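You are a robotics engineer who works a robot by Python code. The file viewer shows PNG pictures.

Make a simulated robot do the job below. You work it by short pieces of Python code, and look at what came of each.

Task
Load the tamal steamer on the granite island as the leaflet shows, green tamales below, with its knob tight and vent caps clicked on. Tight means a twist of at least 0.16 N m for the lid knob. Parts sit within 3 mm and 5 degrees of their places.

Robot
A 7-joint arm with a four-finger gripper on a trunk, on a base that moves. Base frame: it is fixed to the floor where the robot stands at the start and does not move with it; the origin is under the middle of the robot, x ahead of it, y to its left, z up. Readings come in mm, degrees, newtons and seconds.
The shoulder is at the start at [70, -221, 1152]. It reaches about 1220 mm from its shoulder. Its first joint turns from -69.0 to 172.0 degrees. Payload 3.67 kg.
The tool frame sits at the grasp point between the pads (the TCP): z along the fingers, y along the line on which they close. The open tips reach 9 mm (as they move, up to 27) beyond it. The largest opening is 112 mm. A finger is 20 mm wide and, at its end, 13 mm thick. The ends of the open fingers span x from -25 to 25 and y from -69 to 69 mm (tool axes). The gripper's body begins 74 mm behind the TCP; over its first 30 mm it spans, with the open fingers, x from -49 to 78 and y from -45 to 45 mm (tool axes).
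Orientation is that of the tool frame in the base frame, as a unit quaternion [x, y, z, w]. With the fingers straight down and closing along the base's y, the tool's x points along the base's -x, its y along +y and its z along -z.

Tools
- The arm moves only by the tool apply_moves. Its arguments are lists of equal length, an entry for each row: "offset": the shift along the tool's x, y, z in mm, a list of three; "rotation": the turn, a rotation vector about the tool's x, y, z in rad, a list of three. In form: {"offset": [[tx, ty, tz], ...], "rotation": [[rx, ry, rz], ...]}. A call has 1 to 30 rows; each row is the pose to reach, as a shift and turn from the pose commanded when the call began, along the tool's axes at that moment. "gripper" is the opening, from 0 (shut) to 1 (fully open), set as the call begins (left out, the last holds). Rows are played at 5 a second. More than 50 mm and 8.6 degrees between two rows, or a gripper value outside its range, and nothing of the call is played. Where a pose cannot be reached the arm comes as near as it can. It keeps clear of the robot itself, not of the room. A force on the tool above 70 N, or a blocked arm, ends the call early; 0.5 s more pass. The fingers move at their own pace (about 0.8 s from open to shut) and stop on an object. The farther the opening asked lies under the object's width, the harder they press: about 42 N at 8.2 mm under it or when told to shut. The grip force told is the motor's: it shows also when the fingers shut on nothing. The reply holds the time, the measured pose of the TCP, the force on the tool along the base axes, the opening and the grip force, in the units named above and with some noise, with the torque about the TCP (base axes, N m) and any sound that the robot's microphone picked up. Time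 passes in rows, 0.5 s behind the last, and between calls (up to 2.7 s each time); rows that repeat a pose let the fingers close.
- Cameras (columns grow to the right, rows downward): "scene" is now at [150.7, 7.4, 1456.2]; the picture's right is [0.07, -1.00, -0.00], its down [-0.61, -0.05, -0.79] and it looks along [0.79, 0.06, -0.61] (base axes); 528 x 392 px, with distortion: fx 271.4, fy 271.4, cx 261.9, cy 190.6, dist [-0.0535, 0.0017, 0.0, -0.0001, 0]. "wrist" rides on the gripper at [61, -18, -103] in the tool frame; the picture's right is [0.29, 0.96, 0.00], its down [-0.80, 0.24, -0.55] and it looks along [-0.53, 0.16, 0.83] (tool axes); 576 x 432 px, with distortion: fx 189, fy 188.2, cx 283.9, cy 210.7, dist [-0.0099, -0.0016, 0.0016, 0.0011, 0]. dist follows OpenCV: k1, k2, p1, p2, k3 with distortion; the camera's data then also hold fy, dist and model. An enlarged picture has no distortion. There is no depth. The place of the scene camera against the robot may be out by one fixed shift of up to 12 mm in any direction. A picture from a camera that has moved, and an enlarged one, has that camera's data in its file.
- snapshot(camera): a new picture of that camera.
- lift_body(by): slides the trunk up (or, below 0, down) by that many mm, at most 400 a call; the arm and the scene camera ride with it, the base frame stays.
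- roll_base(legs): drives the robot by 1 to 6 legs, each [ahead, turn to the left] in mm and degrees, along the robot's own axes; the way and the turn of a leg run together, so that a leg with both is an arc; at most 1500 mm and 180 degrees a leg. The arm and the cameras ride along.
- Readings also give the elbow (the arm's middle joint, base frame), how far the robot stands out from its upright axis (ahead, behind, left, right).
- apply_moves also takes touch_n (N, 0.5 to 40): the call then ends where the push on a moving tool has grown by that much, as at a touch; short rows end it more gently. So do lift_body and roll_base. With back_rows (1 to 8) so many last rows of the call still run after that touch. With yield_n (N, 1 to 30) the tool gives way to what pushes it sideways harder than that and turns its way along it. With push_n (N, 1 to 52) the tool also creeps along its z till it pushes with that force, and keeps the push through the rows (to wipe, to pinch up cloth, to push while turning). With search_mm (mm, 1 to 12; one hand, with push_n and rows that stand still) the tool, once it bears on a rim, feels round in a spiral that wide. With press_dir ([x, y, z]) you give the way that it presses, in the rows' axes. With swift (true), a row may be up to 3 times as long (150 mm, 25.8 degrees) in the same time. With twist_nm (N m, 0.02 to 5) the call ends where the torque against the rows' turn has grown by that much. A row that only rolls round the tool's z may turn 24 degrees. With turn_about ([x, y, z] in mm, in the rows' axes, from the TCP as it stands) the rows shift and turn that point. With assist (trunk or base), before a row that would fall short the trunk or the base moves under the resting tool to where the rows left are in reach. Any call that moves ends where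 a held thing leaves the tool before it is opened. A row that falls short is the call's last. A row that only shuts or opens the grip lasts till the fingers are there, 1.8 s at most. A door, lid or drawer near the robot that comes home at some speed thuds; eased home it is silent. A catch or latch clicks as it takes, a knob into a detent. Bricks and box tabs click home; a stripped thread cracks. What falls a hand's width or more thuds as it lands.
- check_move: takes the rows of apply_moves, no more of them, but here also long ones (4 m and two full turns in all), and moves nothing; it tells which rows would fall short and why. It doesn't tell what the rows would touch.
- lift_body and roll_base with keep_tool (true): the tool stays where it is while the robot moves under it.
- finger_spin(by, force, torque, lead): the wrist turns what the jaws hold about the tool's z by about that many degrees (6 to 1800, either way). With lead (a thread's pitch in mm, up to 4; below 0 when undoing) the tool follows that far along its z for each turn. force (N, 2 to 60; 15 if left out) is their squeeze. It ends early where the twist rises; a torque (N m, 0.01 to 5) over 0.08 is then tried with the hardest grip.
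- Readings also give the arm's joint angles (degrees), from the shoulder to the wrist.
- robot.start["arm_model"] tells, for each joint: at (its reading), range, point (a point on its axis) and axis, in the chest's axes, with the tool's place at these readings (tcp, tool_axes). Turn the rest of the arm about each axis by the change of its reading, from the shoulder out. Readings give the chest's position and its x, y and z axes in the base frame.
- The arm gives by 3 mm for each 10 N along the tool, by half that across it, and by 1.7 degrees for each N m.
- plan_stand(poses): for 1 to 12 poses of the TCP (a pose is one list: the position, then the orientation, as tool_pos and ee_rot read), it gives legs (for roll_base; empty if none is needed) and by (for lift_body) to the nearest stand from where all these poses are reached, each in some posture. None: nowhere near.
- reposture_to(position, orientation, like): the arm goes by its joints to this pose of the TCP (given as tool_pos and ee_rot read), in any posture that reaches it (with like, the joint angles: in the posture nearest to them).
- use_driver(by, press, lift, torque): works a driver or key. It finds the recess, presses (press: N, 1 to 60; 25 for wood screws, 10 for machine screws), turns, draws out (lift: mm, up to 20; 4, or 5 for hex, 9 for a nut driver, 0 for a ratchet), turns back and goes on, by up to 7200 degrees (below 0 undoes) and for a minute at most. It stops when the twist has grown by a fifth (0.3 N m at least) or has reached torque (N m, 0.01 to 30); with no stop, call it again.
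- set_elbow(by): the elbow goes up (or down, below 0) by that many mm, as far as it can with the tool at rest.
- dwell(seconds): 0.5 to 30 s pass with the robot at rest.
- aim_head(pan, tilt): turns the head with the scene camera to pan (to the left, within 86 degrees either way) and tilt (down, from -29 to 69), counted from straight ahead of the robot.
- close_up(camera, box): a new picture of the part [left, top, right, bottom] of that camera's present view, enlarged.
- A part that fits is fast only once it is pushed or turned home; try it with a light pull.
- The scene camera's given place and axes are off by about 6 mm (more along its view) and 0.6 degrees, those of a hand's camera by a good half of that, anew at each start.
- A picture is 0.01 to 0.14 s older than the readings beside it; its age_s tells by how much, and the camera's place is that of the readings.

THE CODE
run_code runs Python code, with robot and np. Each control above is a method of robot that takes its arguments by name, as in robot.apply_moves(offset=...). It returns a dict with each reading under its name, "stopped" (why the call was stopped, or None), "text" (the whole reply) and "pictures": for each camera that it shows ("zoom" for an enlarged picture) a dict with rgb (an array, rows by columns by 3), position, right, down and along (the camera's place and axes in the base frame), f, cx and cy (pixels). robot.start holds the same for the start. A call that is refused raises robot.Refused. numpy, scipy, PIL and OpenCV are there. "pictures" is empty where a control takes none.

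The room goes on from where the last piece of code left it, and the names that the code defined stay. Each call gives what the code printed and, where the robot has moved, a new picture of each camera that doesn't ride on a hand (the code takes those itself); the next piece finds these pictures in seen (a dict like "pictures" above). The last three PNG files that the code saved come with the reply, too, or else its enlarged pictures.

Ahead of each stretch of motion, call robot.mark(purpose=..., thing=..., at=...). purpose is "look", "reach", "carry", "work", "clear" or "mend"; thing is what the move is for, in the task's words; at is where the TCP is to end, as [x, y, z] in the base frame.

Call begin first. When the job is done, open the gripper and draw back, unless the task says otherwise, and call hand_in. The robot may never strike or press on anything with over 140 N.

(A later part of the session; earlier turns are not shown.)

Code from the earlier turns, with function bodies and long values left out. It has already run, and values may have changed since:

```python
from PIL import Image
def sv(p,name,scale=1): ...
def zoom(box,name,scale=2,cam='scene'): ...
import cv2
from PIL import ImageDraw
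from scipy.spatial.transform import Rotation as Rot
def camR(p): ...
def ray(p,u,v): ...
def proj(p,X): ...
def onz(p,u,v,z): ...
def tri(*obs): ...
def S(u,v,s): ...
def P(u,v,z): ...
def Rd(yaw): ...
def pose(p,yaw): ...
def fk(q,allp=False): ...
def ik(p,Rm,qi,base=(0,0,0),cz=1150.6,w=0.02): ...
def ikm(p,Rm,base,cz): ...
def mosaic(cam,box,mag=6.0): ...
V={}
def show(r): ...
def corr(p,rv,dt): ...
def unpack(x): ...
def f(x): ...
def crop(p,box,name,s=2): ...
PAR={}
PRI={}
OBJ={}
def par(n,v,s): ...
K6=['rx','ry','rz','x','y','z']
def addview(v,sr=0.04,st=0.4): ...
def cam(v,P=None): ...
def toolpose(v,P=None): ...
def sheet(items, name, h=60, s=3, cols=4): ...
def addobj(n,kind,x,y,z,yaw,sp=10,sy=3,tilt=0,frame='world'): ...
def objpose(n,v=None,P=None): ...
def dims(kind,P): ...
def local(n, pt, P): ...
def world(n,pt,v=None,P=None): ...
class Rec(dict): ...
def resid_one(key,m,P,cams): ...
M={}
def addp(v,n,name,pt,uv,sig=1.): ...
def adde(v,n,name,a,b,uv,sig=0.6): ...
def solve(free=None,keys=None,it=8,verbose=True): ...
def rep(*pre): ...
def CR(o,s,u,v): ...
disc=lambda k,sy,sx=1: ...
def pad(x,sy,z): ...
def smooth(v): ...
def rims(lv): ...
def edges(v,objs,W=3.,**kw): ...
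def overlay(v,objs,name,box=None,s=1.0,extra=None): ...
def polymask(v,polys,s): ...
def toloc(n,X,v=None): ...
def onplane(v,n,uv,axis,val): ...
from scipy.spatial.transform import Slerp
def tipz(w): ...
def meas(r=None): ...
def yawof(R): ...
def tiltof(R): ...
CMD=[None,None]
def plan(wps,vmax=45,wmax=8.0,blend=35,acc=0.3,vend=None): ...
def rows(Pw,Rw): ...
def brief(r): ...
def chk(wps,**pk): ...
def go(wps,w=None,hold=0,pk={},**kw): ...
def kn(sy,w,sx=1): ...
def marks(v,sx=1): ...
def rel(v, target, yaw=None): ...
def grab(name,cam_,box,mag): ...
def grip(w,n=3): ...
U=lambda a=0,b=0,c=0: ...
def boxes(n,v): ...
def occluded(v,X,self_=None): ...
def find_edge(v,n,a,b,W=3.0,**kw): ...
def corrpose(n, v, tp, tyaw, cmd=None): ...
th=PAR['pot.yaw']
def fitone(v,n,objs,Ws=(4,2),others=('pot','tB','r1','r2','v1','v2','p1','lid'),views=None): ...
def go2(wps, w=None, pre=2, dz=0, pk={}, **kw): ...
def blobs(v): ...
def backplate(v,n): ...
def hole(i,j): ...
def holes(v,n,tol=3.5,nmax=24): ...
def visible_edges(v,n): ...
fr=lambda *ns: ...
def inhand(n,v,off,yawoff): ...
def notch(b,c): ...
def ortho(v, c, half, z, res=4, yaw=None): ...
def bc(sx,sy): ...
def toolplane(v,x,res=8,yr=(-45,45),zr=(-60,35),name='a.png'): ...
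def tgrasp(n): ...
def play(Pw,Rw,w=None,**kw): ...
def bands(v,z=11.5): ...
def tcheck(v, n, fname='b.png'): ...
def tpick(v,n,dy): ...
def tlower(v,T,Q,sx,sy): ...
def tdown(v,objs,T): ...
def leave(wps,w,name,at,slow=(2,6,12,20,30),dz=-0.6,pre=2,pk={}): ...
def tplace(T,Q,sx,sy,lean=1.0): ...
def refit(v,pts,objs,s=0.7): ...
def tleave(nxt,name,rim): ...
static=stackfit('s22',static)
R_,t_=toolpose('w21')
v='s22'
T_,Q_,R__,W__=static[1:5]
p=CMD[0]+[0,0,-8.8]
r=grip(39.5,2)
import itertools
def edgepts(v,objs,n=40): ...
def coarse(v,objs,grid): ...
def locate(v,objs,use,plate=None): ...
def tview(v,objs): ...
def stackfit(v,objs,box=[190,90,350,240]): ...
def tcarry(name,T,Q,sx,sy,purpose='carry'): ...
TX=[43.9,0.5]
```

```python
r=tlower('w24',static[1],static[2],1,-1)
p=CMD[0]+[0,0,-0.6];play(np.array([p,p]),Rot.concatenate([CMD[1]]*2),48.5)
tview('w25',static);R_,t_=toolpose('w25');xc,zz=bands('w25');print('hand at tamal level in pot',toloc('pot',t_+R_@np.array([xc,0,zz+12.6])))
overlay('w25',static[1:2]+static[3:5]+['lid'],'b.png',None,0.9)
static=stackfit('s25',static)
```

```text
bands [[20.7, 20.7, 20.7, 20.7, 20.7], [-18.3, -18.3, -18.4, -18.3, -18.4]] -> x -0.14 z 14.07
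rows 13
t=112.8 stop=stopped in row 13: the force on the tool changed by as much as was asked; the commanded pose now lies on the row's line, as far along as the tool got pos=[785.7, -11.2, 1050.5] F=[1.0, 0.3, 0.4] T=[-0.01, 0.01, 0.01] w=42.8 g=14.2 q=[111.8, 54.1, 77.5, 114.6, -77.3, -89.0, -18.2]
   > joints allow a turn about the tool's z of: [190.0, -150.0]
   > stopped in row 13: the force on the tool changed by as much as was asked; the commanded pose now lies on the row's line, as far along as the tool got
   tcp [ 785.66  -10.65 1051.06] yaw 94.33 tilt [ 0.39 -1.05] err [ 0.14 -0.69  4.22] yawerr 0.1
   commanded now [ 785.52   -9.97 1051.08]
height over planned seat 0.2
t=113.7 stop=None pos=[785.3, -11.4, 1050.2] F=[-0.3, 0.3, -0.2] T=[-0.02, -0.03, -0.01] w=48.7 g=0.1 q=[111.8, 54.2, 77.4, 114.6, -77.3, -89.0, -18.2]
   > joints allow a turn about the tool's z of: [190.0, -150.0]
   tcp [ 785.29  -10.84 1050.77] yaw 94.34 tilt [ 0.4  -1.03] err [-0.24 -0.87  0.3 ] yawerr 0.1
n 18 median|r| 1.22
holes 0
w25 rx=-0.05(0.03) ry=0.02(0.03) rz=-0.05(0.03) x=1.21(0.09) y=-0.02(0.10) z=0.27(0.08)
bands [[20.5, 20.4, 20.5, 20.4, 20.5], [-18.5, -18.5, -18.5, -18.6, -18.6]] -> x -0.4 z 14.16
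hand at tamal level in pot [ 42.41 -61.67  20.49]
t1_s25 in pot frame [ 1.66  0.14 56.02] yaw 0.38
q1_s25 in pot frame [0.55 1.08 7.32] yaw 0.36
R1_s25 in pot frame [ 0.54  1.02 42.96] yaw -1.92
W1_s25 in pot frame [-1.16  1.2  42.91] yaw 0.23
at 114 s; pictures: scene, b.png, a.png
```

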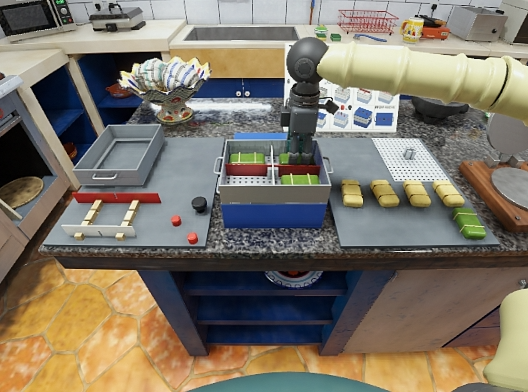

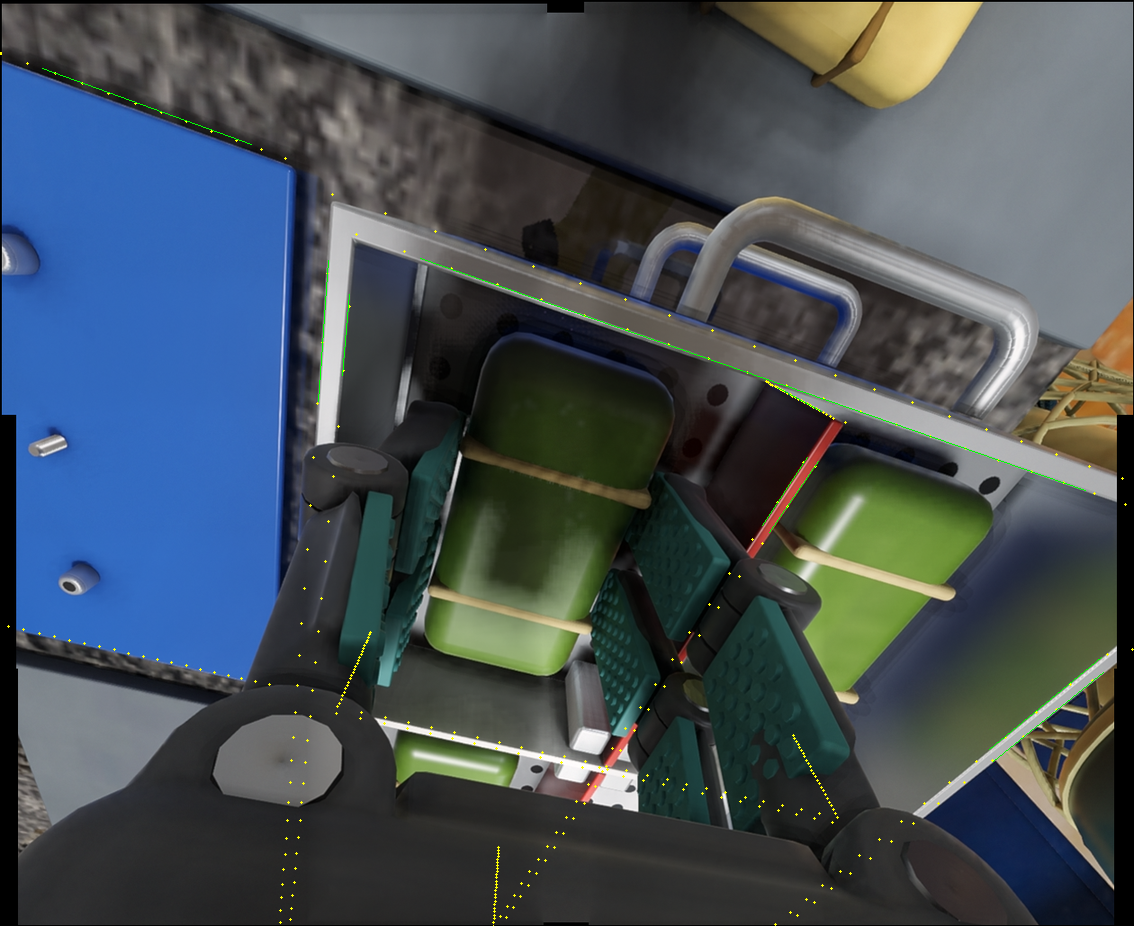

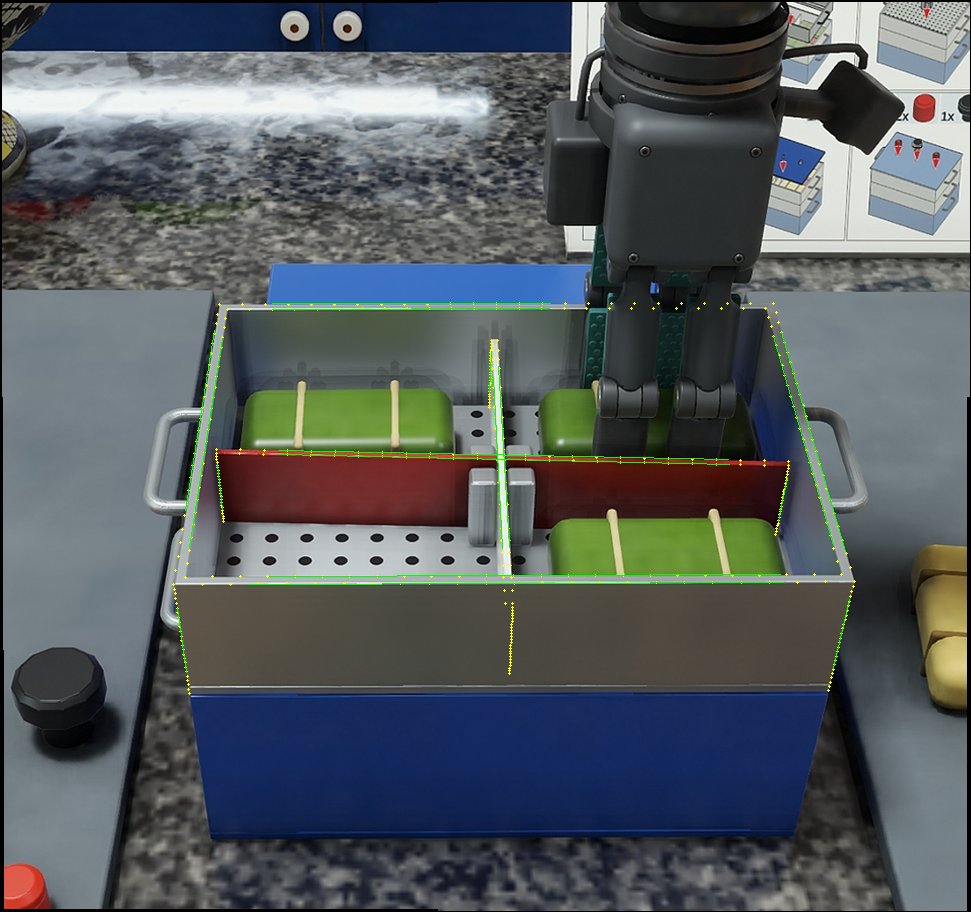

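```python
def tleave(nxt,name,rim,w=None,pre=2):
    g,gy=tgrasp(nxt);p0=CMD[0].copy();R0=CMD[1];R=Rd(gy)
    mid=lambda f:Slerp([0,1],Rot.concatenate([R0,R]))(f)
    top=rim+50;d=g-p0;d[2]=0;d/=np.linalg.norm(d)
    return leave([(np.r_[p0[:2],top+6],R0,14),(np.r_[(g-d*12)[:2],top+2],mid(0.85),40),(g+[0,0,36],R)],w,name,g,pre=pre,slow=(3,9,18,30),pk=dict(acc=0.35,vend=0.28))
tleave('g4','green tamal 4',1060,None,0)
static=stackfit('s26',static)
grab('w26','wrist',[180,60,420,280],3);dy=tcheck('w26','g4')
```

```text
rows 20
t=118.1 stop=None pos=[677.4, -443.6, 1004.8] F=[0.5, 0.7, 0.3] T=[-0.02, 0.04, 0.0] w=48.7 g=0.0 q=[120.3, 104.6, 74.9, 123.8, -88.2, -106.4, 38.4]
   > joints allow a turn about the tool's z of: [130.0, -210.0]
   tcp [ 677.32 -443.94 1004.8 ] yaw -0.85 tilt [-0.15  0.23] err [-1.12 -1.29 -0.2 ] yawerr 0.18
elbow [289.1, -692.1, 1095.6]
t1_s26 in pot frame [ 1.66  0.24 56.03] yaw 0.38
q1_s26 in pot frame [0.52 1.16 7.33] yaw 0.34
R1_s26 in pot frame [ 0.57  1.06 42.97] yaw -1.86
W1_s26 in pot frame [-1.3   1.29 42.91] yaw 0.22
tie offsets along the tamal [[-1.0, -1.1, -1.1, -1.2, -1.3], [-1.1, -1.2, -1.3, -1.4, -1.5]]
at 118 s; pictures: scene, a.png, b.png
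```

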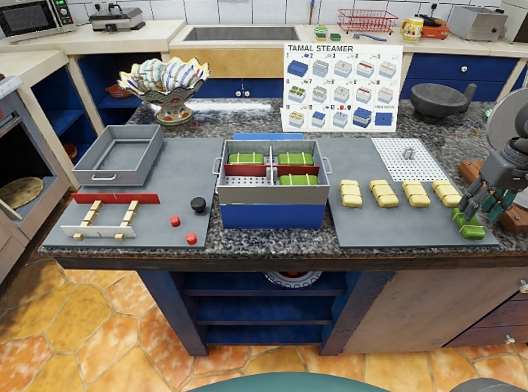

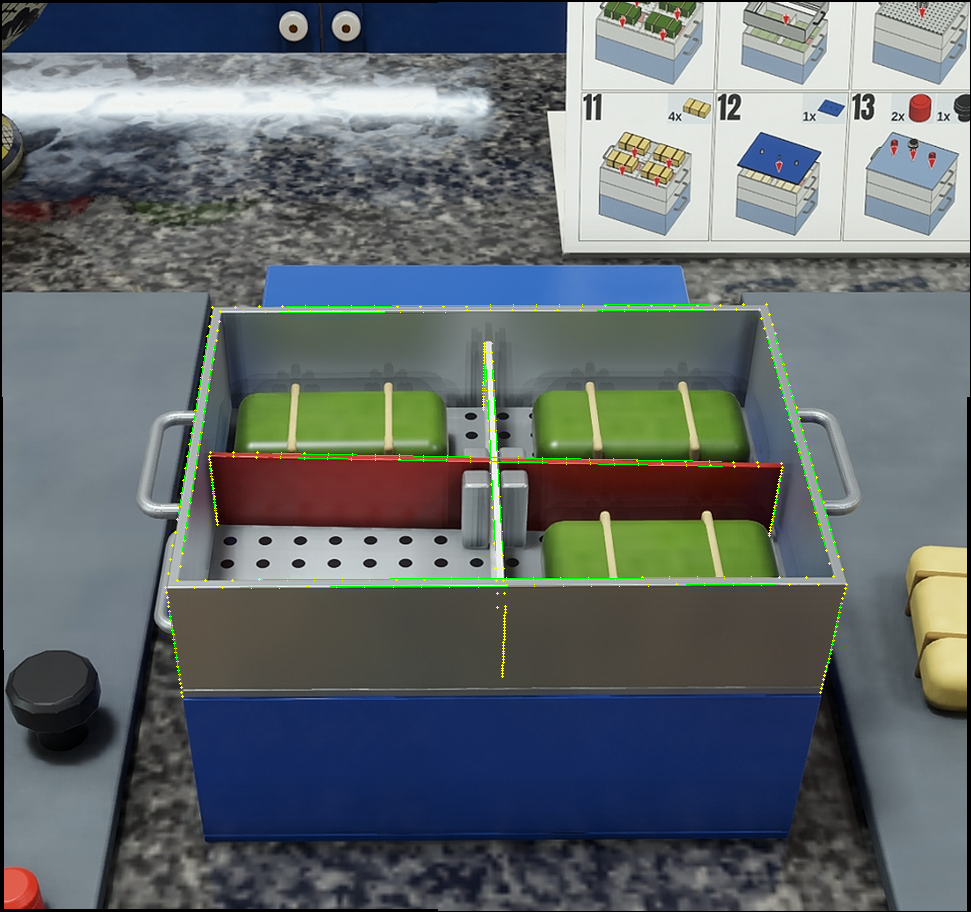

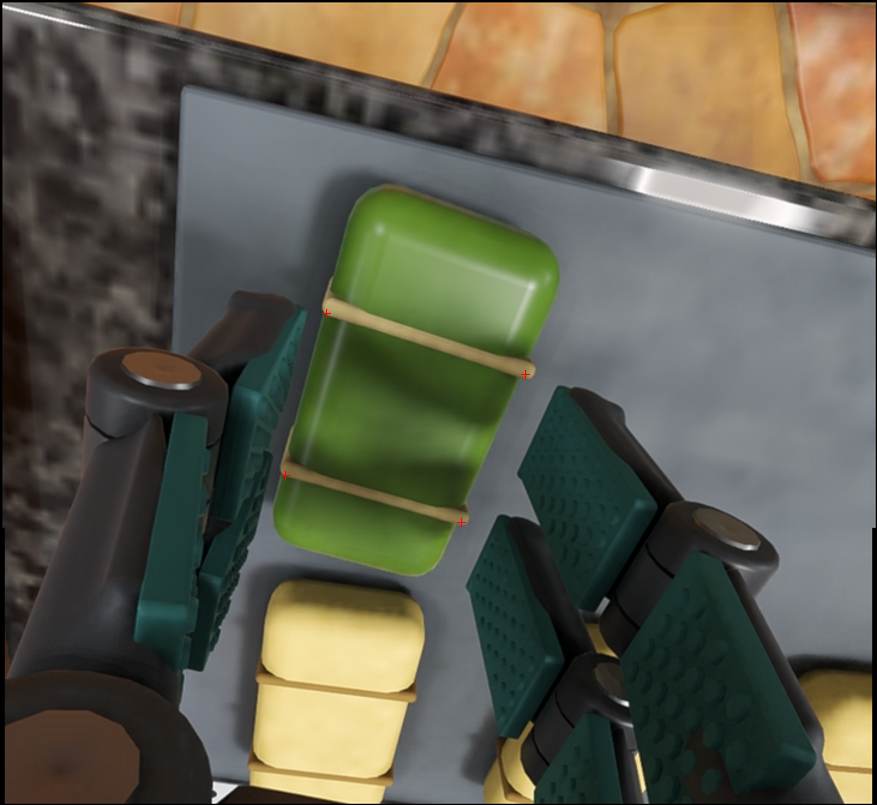

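```python
def tpick(v,n,dy):
    g,gy=tgrasp(n);g=g+objpose(n)[0]@np.array([0,dy,0]);p,R=rel(v,g+[0,0,3.2],gy)
    go([(p,R)],w=58,pk=dict(vmax=16,acc=0.45))
    r=grip(39.5,2);assert 41<r['width']<45 and r['grasp_force']>8
def tplace(T,Q,sx,sy,lean=2.5):
    yy=PAR['pot.yaw'];c=world('pot',lambda P:(TX[0],sy*62+TX[1],0));c[2]=PAR[Q+'.z']+13
    R=Rot.from_euler('z',yy,degrees=True)*Rot.from_euler('y',-sx*lean,degrees=True)*Rd(90)
    return c,R
def tlower(v,T,Q,sx,sy):
    xc,zz=bands(v,15);assert abs(xc)<3.5 and 9<zz<19
    c,R=tplace(T,Q,sx,sy);p,Rc=rel(v,c+R.apply([-xc,0,-(zz+12.6)]),R)
    r=go([(p+[0,0,50],Rc,2),(p+[0,0,-4],Rc)],pk=dict(vmax=5,wmax=1,acc=0.8),touch_n=3)
    print('height over planned seat',round(CMD[0][2]-p[2],1));return r
TX=[-43.5,0.5]
tpick('w26','g4',dy)
tcarry('green tamal 4',static[1],static[2],-1,1)
tview('w27',static);bands('w27',15);overlay('w27',static[1:2]+static[3:5]+['lid'],'b.png',None,0.7)
```

```text
rows 4
t=119.2 stop=None pos=[678.4, -441.2, 972.9] F=[0.3, 0.2, 0.1] T=[-0.02, -0.03, 0.0] w=57.8 g=0.0 q=[119.1, 105.7, 72.5, 124.2, -90.5, -103.0, 38.1]
   > joints allow a turn about the tool's z of: [130.0, -210.0]
   tcp [ 677.57 -441.65  973.05] yaw -1.3 tilt [-0.01 -0.2 ] err [0.28 0.63 0.86] yawerr -0.2
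t=120.3 stop=None pos=[678.3, -441.6, 973.0] F=[-1.0, 0.9, 1.7] T=[-0.02, 0.03, 0.01] w=42.8 g=16.4 q=[119.2, 105.7, 72.6, 124.2, -90.4, -103.0, 38.0]
   > mean force: [-0.49, -0.02, 1.36]
   > joints allow a turn about the tool's z of: [130.0, -210.0]
   tcp [ 677.74 -441.85  973.15] yaw -1.32 tilt [ 0.18 -0.05] err [0.45 0.44 0.95] yawerr -0.21
rows 20
t=124.8 stop=None pos=[692.1, 106.4, 1108.5] F=[-1.2, 0.4, -0.9] T=[0.03, -0.02, 0.01] w=42.8 g=15.3 q=[114.2, 41.7, 82.5, 116.1, -67.5, -90.2, -3.9]
   > joints allow a turn about the tool's z of: [250.0, -170.0]
   tcp [ 692.75  107.17 1108.77] yaw 94.32 tilt [-0.1   2.66] err [ 2.12 -0.42  1.06] yawerr 0.03
n 54 median|r| 0.52
holes 16
w27 rx=-0.05(0.04) ry=-0.13(0.03) rz=0.14(0.03) x=1.30(0.12) y=0.07(0.11) z=-0.06(0.09)
bands [[19.8, 19.8, 19.8, 19.8, 19.8], [-19.6, -19.7, -19.7, -19.6, -19.7]] -> x -0.65 z 16.42
at 125 s; pictures: scene, b.png
```

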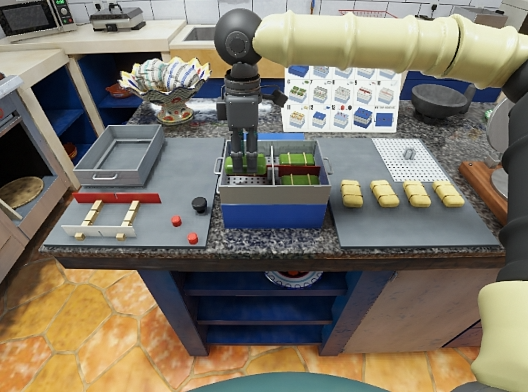

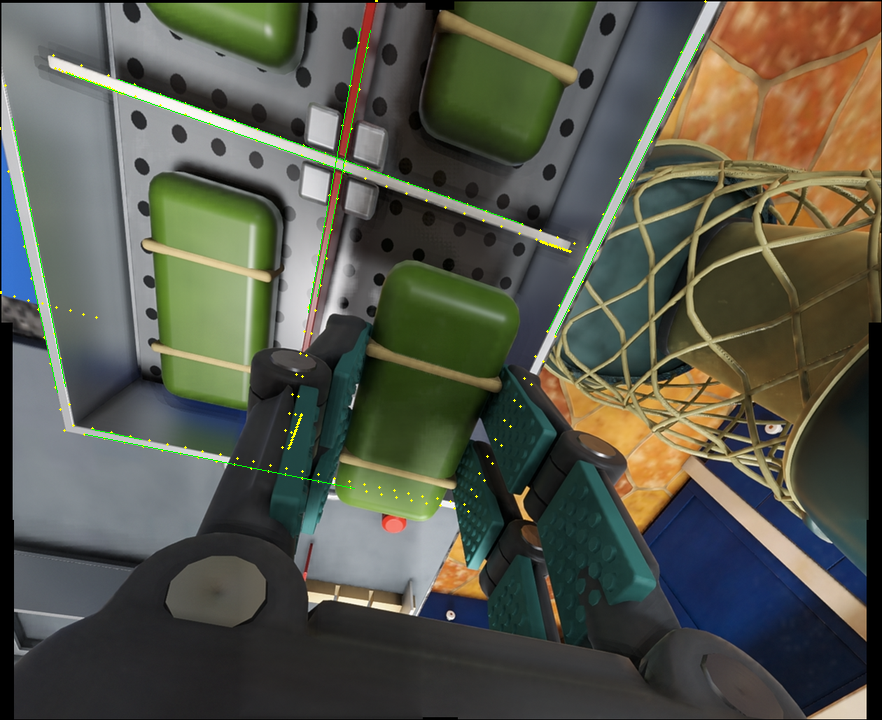

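```python
r=tlower('w27',static[1],static[2],-1,1)
assert abs(r['tool_pos'][2]-1053.5)<4
p=CMD[0]+[0,0,-0.6];play(np.array([p,p]),Rot.concatenate([CMD[1]]*2),48.2)
static=stackfit('s28',static)
tview('w28',static);R_,t_=toolpose('w28');xc,zz=bands('w28',15);print('hand at tamal level in pot',toloc('pot',t_+R_@np.array([xc,0,zz+12.6])))
overlay('w28',static[1:2]+static[3:5]+['lid'],'b.png',None,0.8)
```

```text
bands [[19.8, 19.8, 19.8, 19.8, 19.8], [-19.6, -19.7, -19.7, -19.6, -19.7]] -> x -0.65 z 16.42
rows 13
t=128.0 stop=stopped in row 13: the force on the tool changed by as much as was asked; the commanded pose now lies on the row's line, as far along as the tool got pos=[691.4, 106.2, 1053.0] F=[-0.5, -0.4, 0.7] T=[0.02, -0.05, 0.04] w=42.8 g=15.9 q=[111.4, 42.0, 80.0, 118.1, -71.5, -86.7, -3.0]
   > joints allow a turn about the tool's z of: [250.0, -170.0]
   > stopped in row 13: the force on the tool changed by as much as was asked; the commanded pose now lies on the row's line, as far along as the tool got
   tcp [ 690.91  106.29 1053.53] yaw 94.19 tilt [-0.21  2.55] err [-0.26 -0.16  4.76] yawerr -0.28
   commanded now [ 691.17  106.46 1053.57]
height over planned seat 0.8
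t=128.8 stop=None pos=[691.1, 106.2, 1052.5] F=[-0.4, 0.5, -0.2] T=[0.01, -0.02, 0.0] w=47.9 g=0.1 q=[111.4, 42.0, 79.9, 118.2, -71.5, -86.6, -2.9]
   > joints allow a turn about the tool's z of: [250.0, -170.0]
   tcp [ 691.41  106.25 1053.66] yaw 94.15 tilt [-0.05  2.52] err [ 0.24 -0.21  0.69] yawerr -0.32
t1_s28 in pot frame [ 0.11  0.57 56.02] yaw 0.64
q1_s28 in pot frame [0.52 1.16 7.33] yaw 0.34
R1_s28 in pot frame [ 1.42  0.92 42.99] yaw -1.66
W1_s28 in pot frame [-1.28  1.14 42.91] yaw 0.38
n 30 median|r| 1.53
  bad (('w28', 'q1_s28', 'holes'), [2.5, 1.5, -1.1, -1.0])
holes 9
w28 rx=-0.04(0.04) ry=0.03(0.03) rz=-0.01(0.03) x=0.79(0.11) y=-0.18(0.07) z=1.77(0.08)
bands [[19.7, 19.7, 19.7, 19.8, 19.8], [-19.9, -19.7, -19.6, -19.5, -19.5]] -> x -0.71 z 16.54
hand at tamal level in pot [-43.83  62.55  20.31]
at 129 s; pictures: scene, a.png, b.png
```

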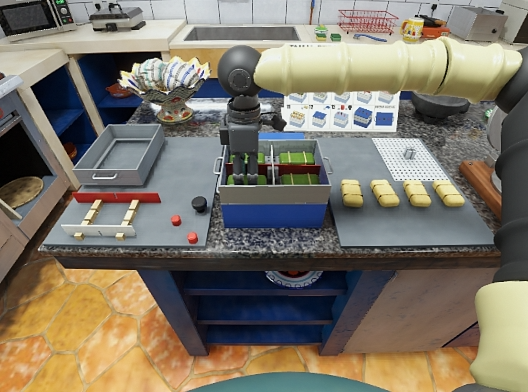

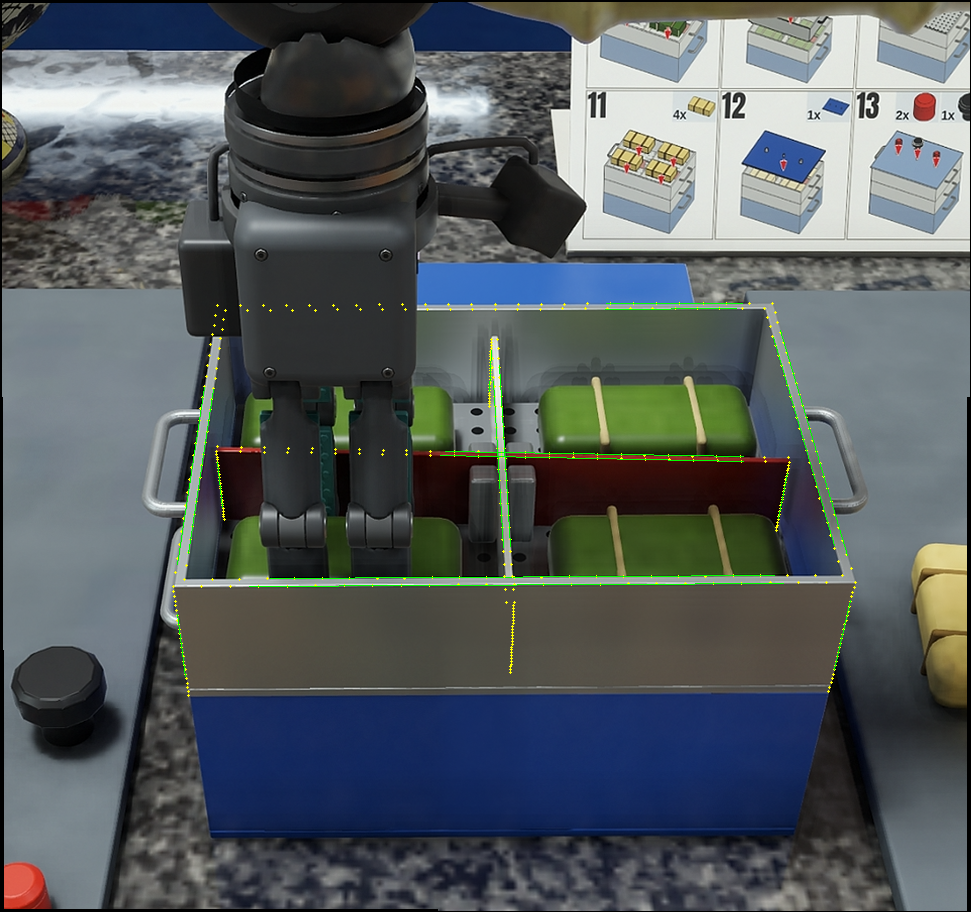

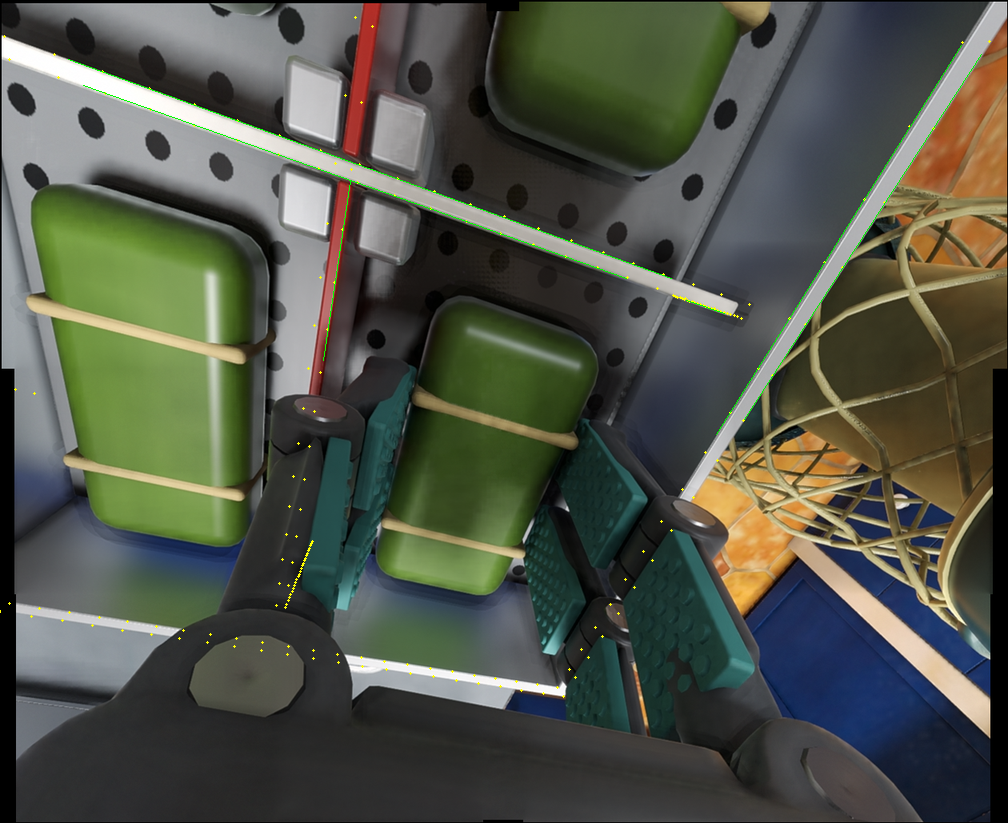

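```python
pcen=world('pot',(0,0,'t'));zb=PAR['q1.z']+25.5
def gridimg(v,z,res=5,half=(95,125)):
    im,bk=ortho(v,pcen,half,z,res,PAR['pot.yaw']);im=Image.fromarray(im);d=ImageDraw.Draw(im)
    for sx in(-1,1):
        for sy in(-1,1):
            for a in(-22.8,22.8):
                for b in(-20,20):
                    u=(half[1]-(sy*62+b))*res;w=(half[0]-(sx*44.5+a))*res
                    d.line([u-6,w,u+6,w],fill=(255,0,0));d.line([u,w-6,u,w+6],fill=(255,0,0))
    return im
gridimg('s28',zb).save('a.png');gridimg('w27',zb).save('b.png');gridimg('w28',zb).save('c.png')
```

```text
at 129 s; pictures: a.png, b.png, c.png
```

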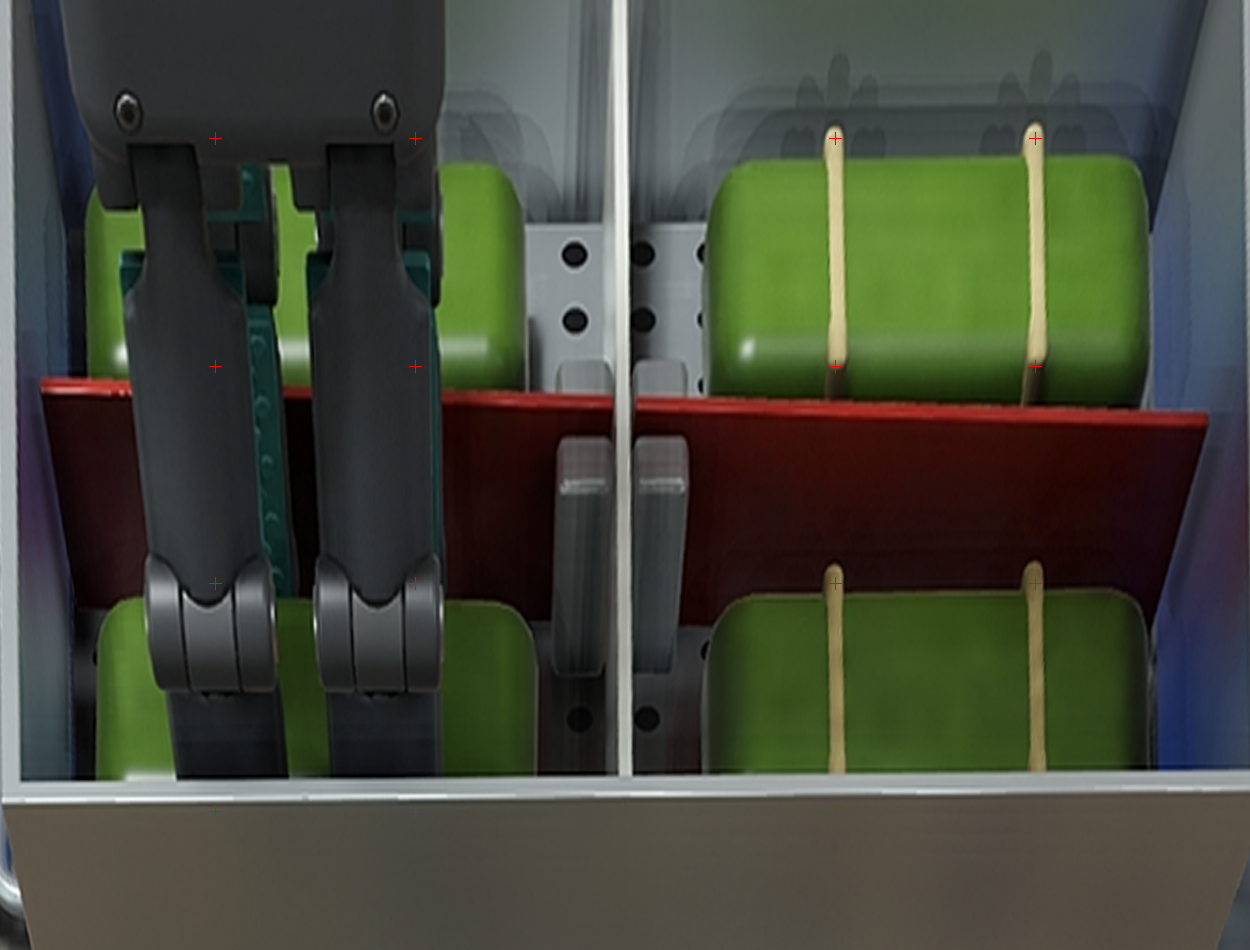

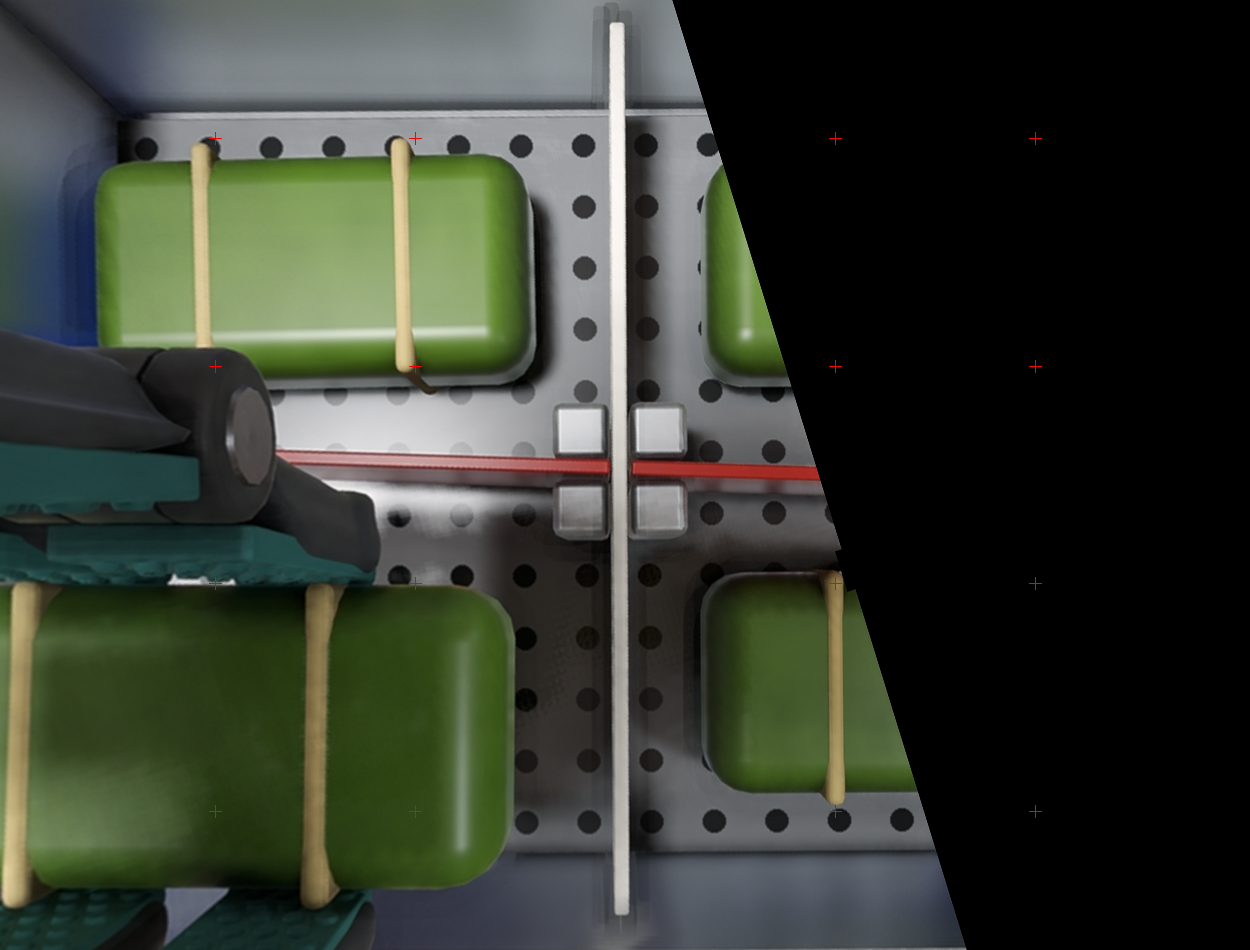

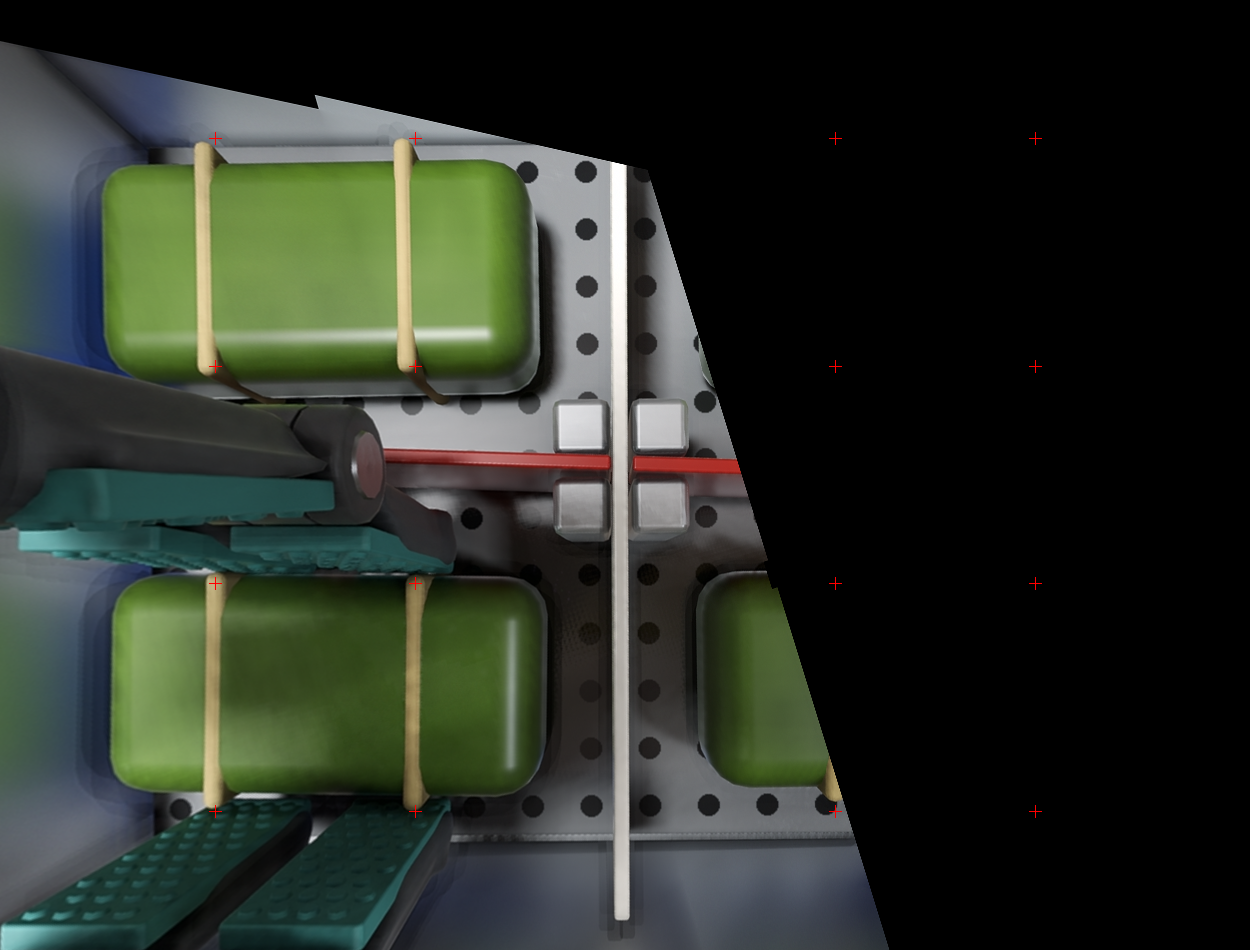

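```python
gB=world('tB',lambda P:(-88,0,-9.5));yB=PAR['tB.yaw']-90;print(gB,yB)
p0=CMD[0].copy();R0=CMD[1];R=Rd(yB);mid=lambda f:Slerp([0,1],Rot.concatenate([R0,R]))(f)
leave([(np.r_[p0[:2],1118],R0,14),(gB+[-20,-35,125],mid(0.88),40),(gB+[0,0,50],R)],None,'second tier',gB,pre=0,slow=(3,9,18,30),pk=dict(acc=0.35,vend=0.28))
grab('w29','wrist',[60,20,500,330],3);locate('w29',['pot','tB','r1','v2','lid'],['tB','r1'])
overlay('w29',['tB','r1'],'b.png',None,0.8)
```

```text
[873.73 418.97 988.05] 4.3057037898497725
rows 20
t=133.2 stop=None pos=[875.9, 418.8, 1039.7] F=[0.4, 0.0, 0.0] T=[0.03, 0.01, -0.03] w=47.9 g=0.1 q=[108.2, 2.8, 70.4, 61.7, -65.1, -83.0, 67.0]
   > joints allow a turn about the tool's z of: [110.0, -240.0]
   tcp [ 875.11  418.16 1039.83] yaw 4.22 tilt [ 0.1 -0.2] err [ 1.37 -0.8   1.78] yawerr -0.09
elbow [690.3, -26.2, 1304.1]
n 10 median|r| 0.41
holes 0
w29 rx=-0.00(0.04) ry=-0.00(0.04) rz=-0.01(0.04) x=1.22(0.12) y=0.34(0.21) z=2.24(0.14)
at 133 s; pictures: scene, b.png
```

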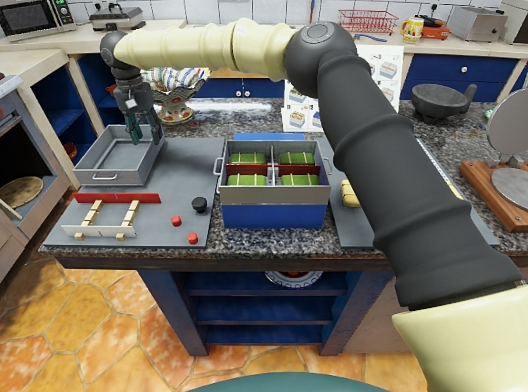

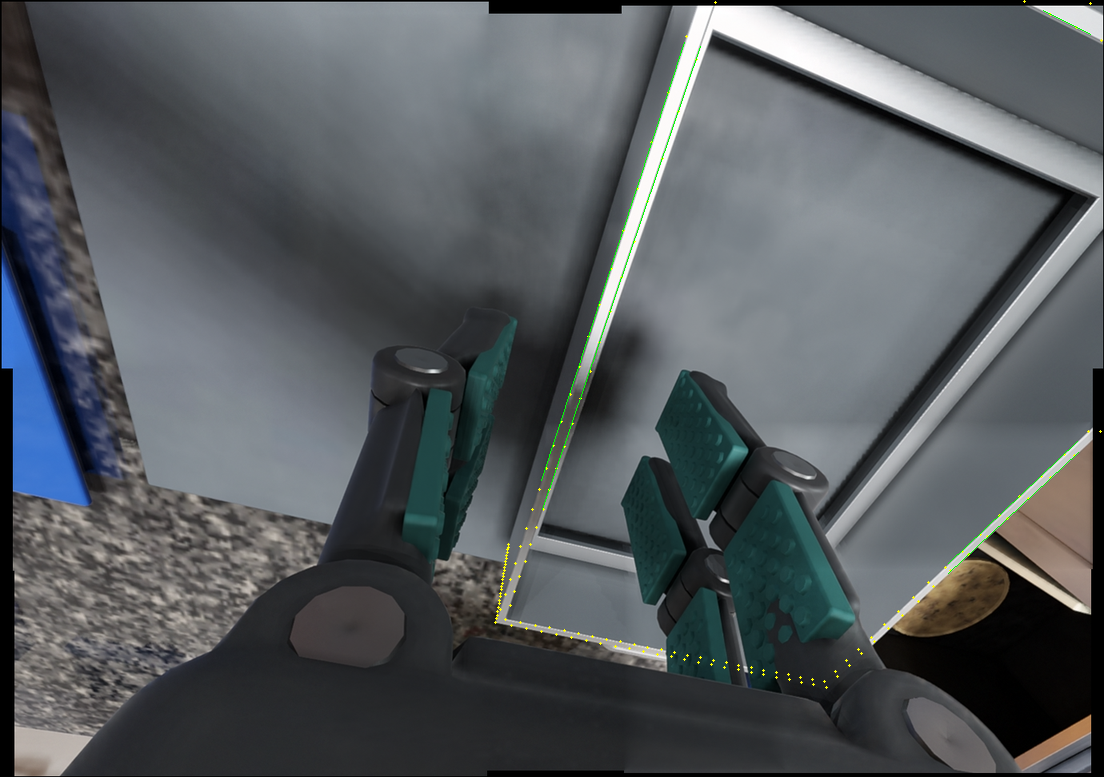

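```python
st29=stackfit('s29',static);static=st29
gridimg('s29',zb).save('c.png')
r=robot.set_elbow(by=150);LAST=r;brief(r);print(r['elbow'])
grab('w30','wrist',[60,20,500,330],3);locate('w30',['pot','tB','r1','v2','lid'],['tB','r1']);print(toolpose('w30')[1],meas()[0],r['tool_pos'],CMD[0])
```

```text
t1_s29 in pot frame [-0.1   0.56 56.02] yaw 0.64
q1_s29 in pot frame [0.52 1.16 7.33] yaw 0.34
R1_s29 in pot frame [ 1.21  0.95 43.  ] yaw -1.68
W1_s29 in pot frame [-1.35  1.16 42.9 ] yaw 0.35
t=135.3 stop=None pos=[876.0, 419.0, 1039.5] F=[-0.1, 0.4, 0.1] T=[0.02, 0.01, -0.01] w=47.9 g=0.1 q=[128.3, -16.9, 20.9, 61.6, -7.0, -65.0, 41.6]
   > out of reach, approached as far as the arm can: row 1
[556.7, 93.9, 1429.2]
n 10 median|r| 0.62
holes 0
w30 rx=-0.01(0.04) ry=0.01(0.04) rz=-0.02(0.04) x=0.70(0.12) y=0.53(0.20) z=0.99(0.14)
[ 875.01  419.37 1038.76] [ 874.33  418.35 1039.28] [876.0, 419.0, 1039.5] [ 875.11  418.16 1039.83]
at 135 s; pictures: scene, a.png, c.png
```

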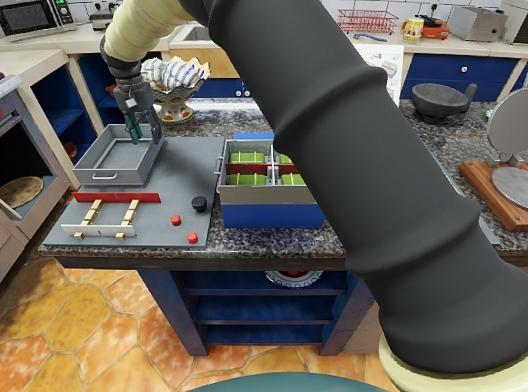

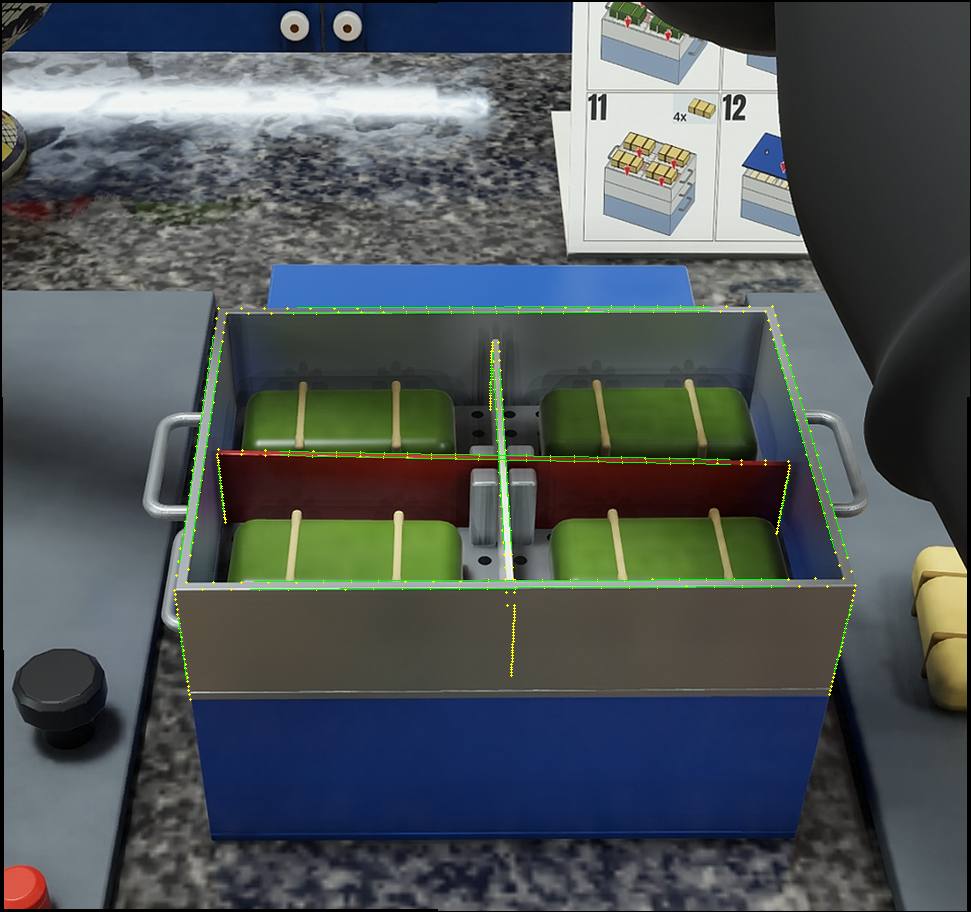

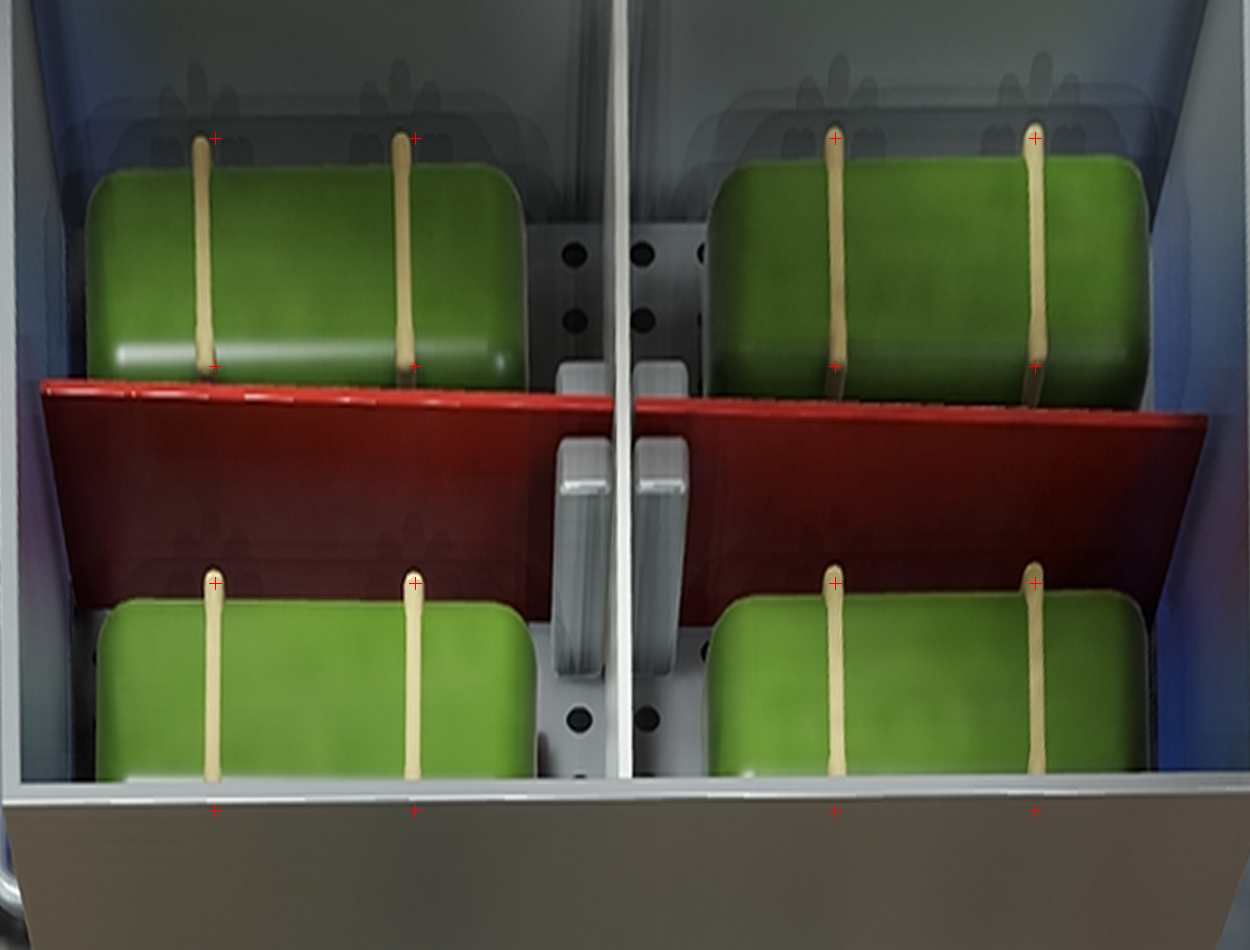

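```python
robot.mark(purpose='reach',thing='second tier',at=gB.tolist())
p,R=rel('w30',gB,yB)
go([(p,R)],w=24,pk=dict(vmax=22,acc=0.45))
r=grip(0,1);assert 3<r['width']<5.5
T1=static[1];t1=world(T1,(0,0,'t'))
seat=world('pot',lambda P:(88,0,112-9.5));print(seat)
robot.mark(purpose='carry',thing='second tier',at=seat.tolist())
p0=CMD[0].copy()
R9=Rot.from_euler('z',th,degrees=True)*Rot.from_rotvec(np.radians([-0.2,1.3,0]))*Rd(90)
wps=[(p0+U(-3,0,50),yB,15),(p0+U(-60,-25,110),yB,40),(p0+U(-85,-75,172),th+12,40),(seat+U(0,30,52),th+80,25),(seat+U(0,0,28),R9)]
Pw,Rw=plan(wps,vmax=36,wmax=7,acc=0.25)
loc=np.array([[sx*120,y,z] for sx in(-1,1) for y in(-2,178) for z in(-9.5,56)]+[[sx*143,y,5] for sx in(-1,1) for y in(55,121)])
for p_,R_ in zip(Pw,Rw):
    X=R_.apply(loc)+p_;Xp=np.array([toloc('pot',x) for x in X])
    print(p_.round(0),round(yawof(R_)),'bowl',np.linalg.norm(X[:,:2]-[1185,455],axis=1).min().round(0),'bottom',X[:,2].min().round(0),'min y in pot',Xp[:,1].min().round(0),'min x',X[:,0].min().round(0))
```

```text
rows 4
t=136.6 stop=None pos=[873.4, 418.7, 989.5] F=[-0.5, 0.6, -0.3] T=[0.01, 0.0, -0.01] w=24.1 g=0.0 q=[124.3, -14.5, 25.4, 62.9, -15.2, -62.2, 46.2]
   > joints allow a turn about the tool's z of: [50.0, -240.0]
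   tcp [872.81 418.68 989.42] yaw 4.3 tilt [-0.32 -0.06] err [-1.02  0.92  0.31] yawerr 0.12
t=137.6 stop=None pos=[873.6, 418.8, 989.4] F=[-0.1, -0.2, 1.8] T=[-0.06, 0.43, 0.03] w=4.0 g=39.4 q=[124.3, -14.5, 25.4, 62.9, -15.2, -62.2, 46.2]
   > mean force: [-0.01, 0.23, 0.03]
   > joints allow a turn about the tool's z of: [50.0, -240.0]
   tcp [872.97 418.73 989.33] yaw 4.27 tilt [-0.3  -0.06] err [-0.85  0.97  0.22] yawerr 0.08
[ 825.32   55.01 1106.4 ]
[873. 418. 998.] 4 bowl 175.0 bottom 941.0 min y in pot 356.0 min x 722.0
[ 872.  418. 1015.] 4 bowl 176.0 bottom 959.0 min y in pot 356.0 min x 721.0
[ 867.  416. 1041.] 4 bowl 181.0 bottom 985.0 min y in pot 354.0 min x 716.0
[ 846.  405. 1066.] 4 bowl 201.0 bottom 1010.0 min y in pot 345.0 min x 695.0
[ 826.  391. 1091.] 4 bowl 221.0 bottom 1035.0 min y in pot 333.0 min x 674.0
[ 811.  373. 1117.] 8 bowl 240.0 bottom 1061.0 min y in pot 310.0 min x 653.0
[ 801.  351. 1142.] 13 bowl 257.0 bottom 1086.0 min y in pot 278.0 min x 635.0
[ 798.  323. 1157.] 17 bowl 269.0 bottom 1101.0 min y in pot 241.0 min x 626.0
[ 798.  307. 1160.] 24 bowl 281.0 bottom 1104.0 min y in pot 212.0 min x 617.0
[ 801.  284. 1161.] 30 bowl 294.0 bottom 1105.0 min y in pot 175.0 min x 607.0
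[ 803.  259. 1160.] 37 bowl 308.0 bottom 1104.0 min y in pot 138.0 min x 600.0
[ 806.  234. 1160.] 44 bowl 323.0 bottom 1104.0 min y in pot 101.0 min x 596.0
[ 809.  209. 1160.] 51 bowl 336.0 bottom 1104.0 min y in pot 66.0 min x 595.0
[ 812.  184. 1159.] 58 bowl 352.0 bottom 1103.0 min y in pot 32.0 min x 597.0
[ 815.  158. 1159.] 64 bowl 369.0 bottom 1103.0 min y in pot -1.0 min x 602.0
[ 818.  133. 1159.] 71 bowl 388.0 bottom 1103.0 min y in pot -33.0 min x 610.0
[ 820.  108. 1159.] 78 bowl 408.0 bottom 1103.0 min y in pot -68.0 min x 621.0
[ 822.   93. 1157.] 85 bowl 426.0 bottom 1101.0 min y in pot -94.0 min x 634.0
[ 824.   70. 1146.] 89 bowl 444.0 bottom 1090.0 min y in pot -122.0 min x 644.0
[ 825.   60. 1138.] 93 bowl 456.0 bottom 1082.0 min y in pot -136.0 min x 641.0
[ 825.   55. 1134.] 94 bowl 461.0 bottom 1078.0 min y in pot -143.0 min x 638.0
at 138 s; pictures: scene
```

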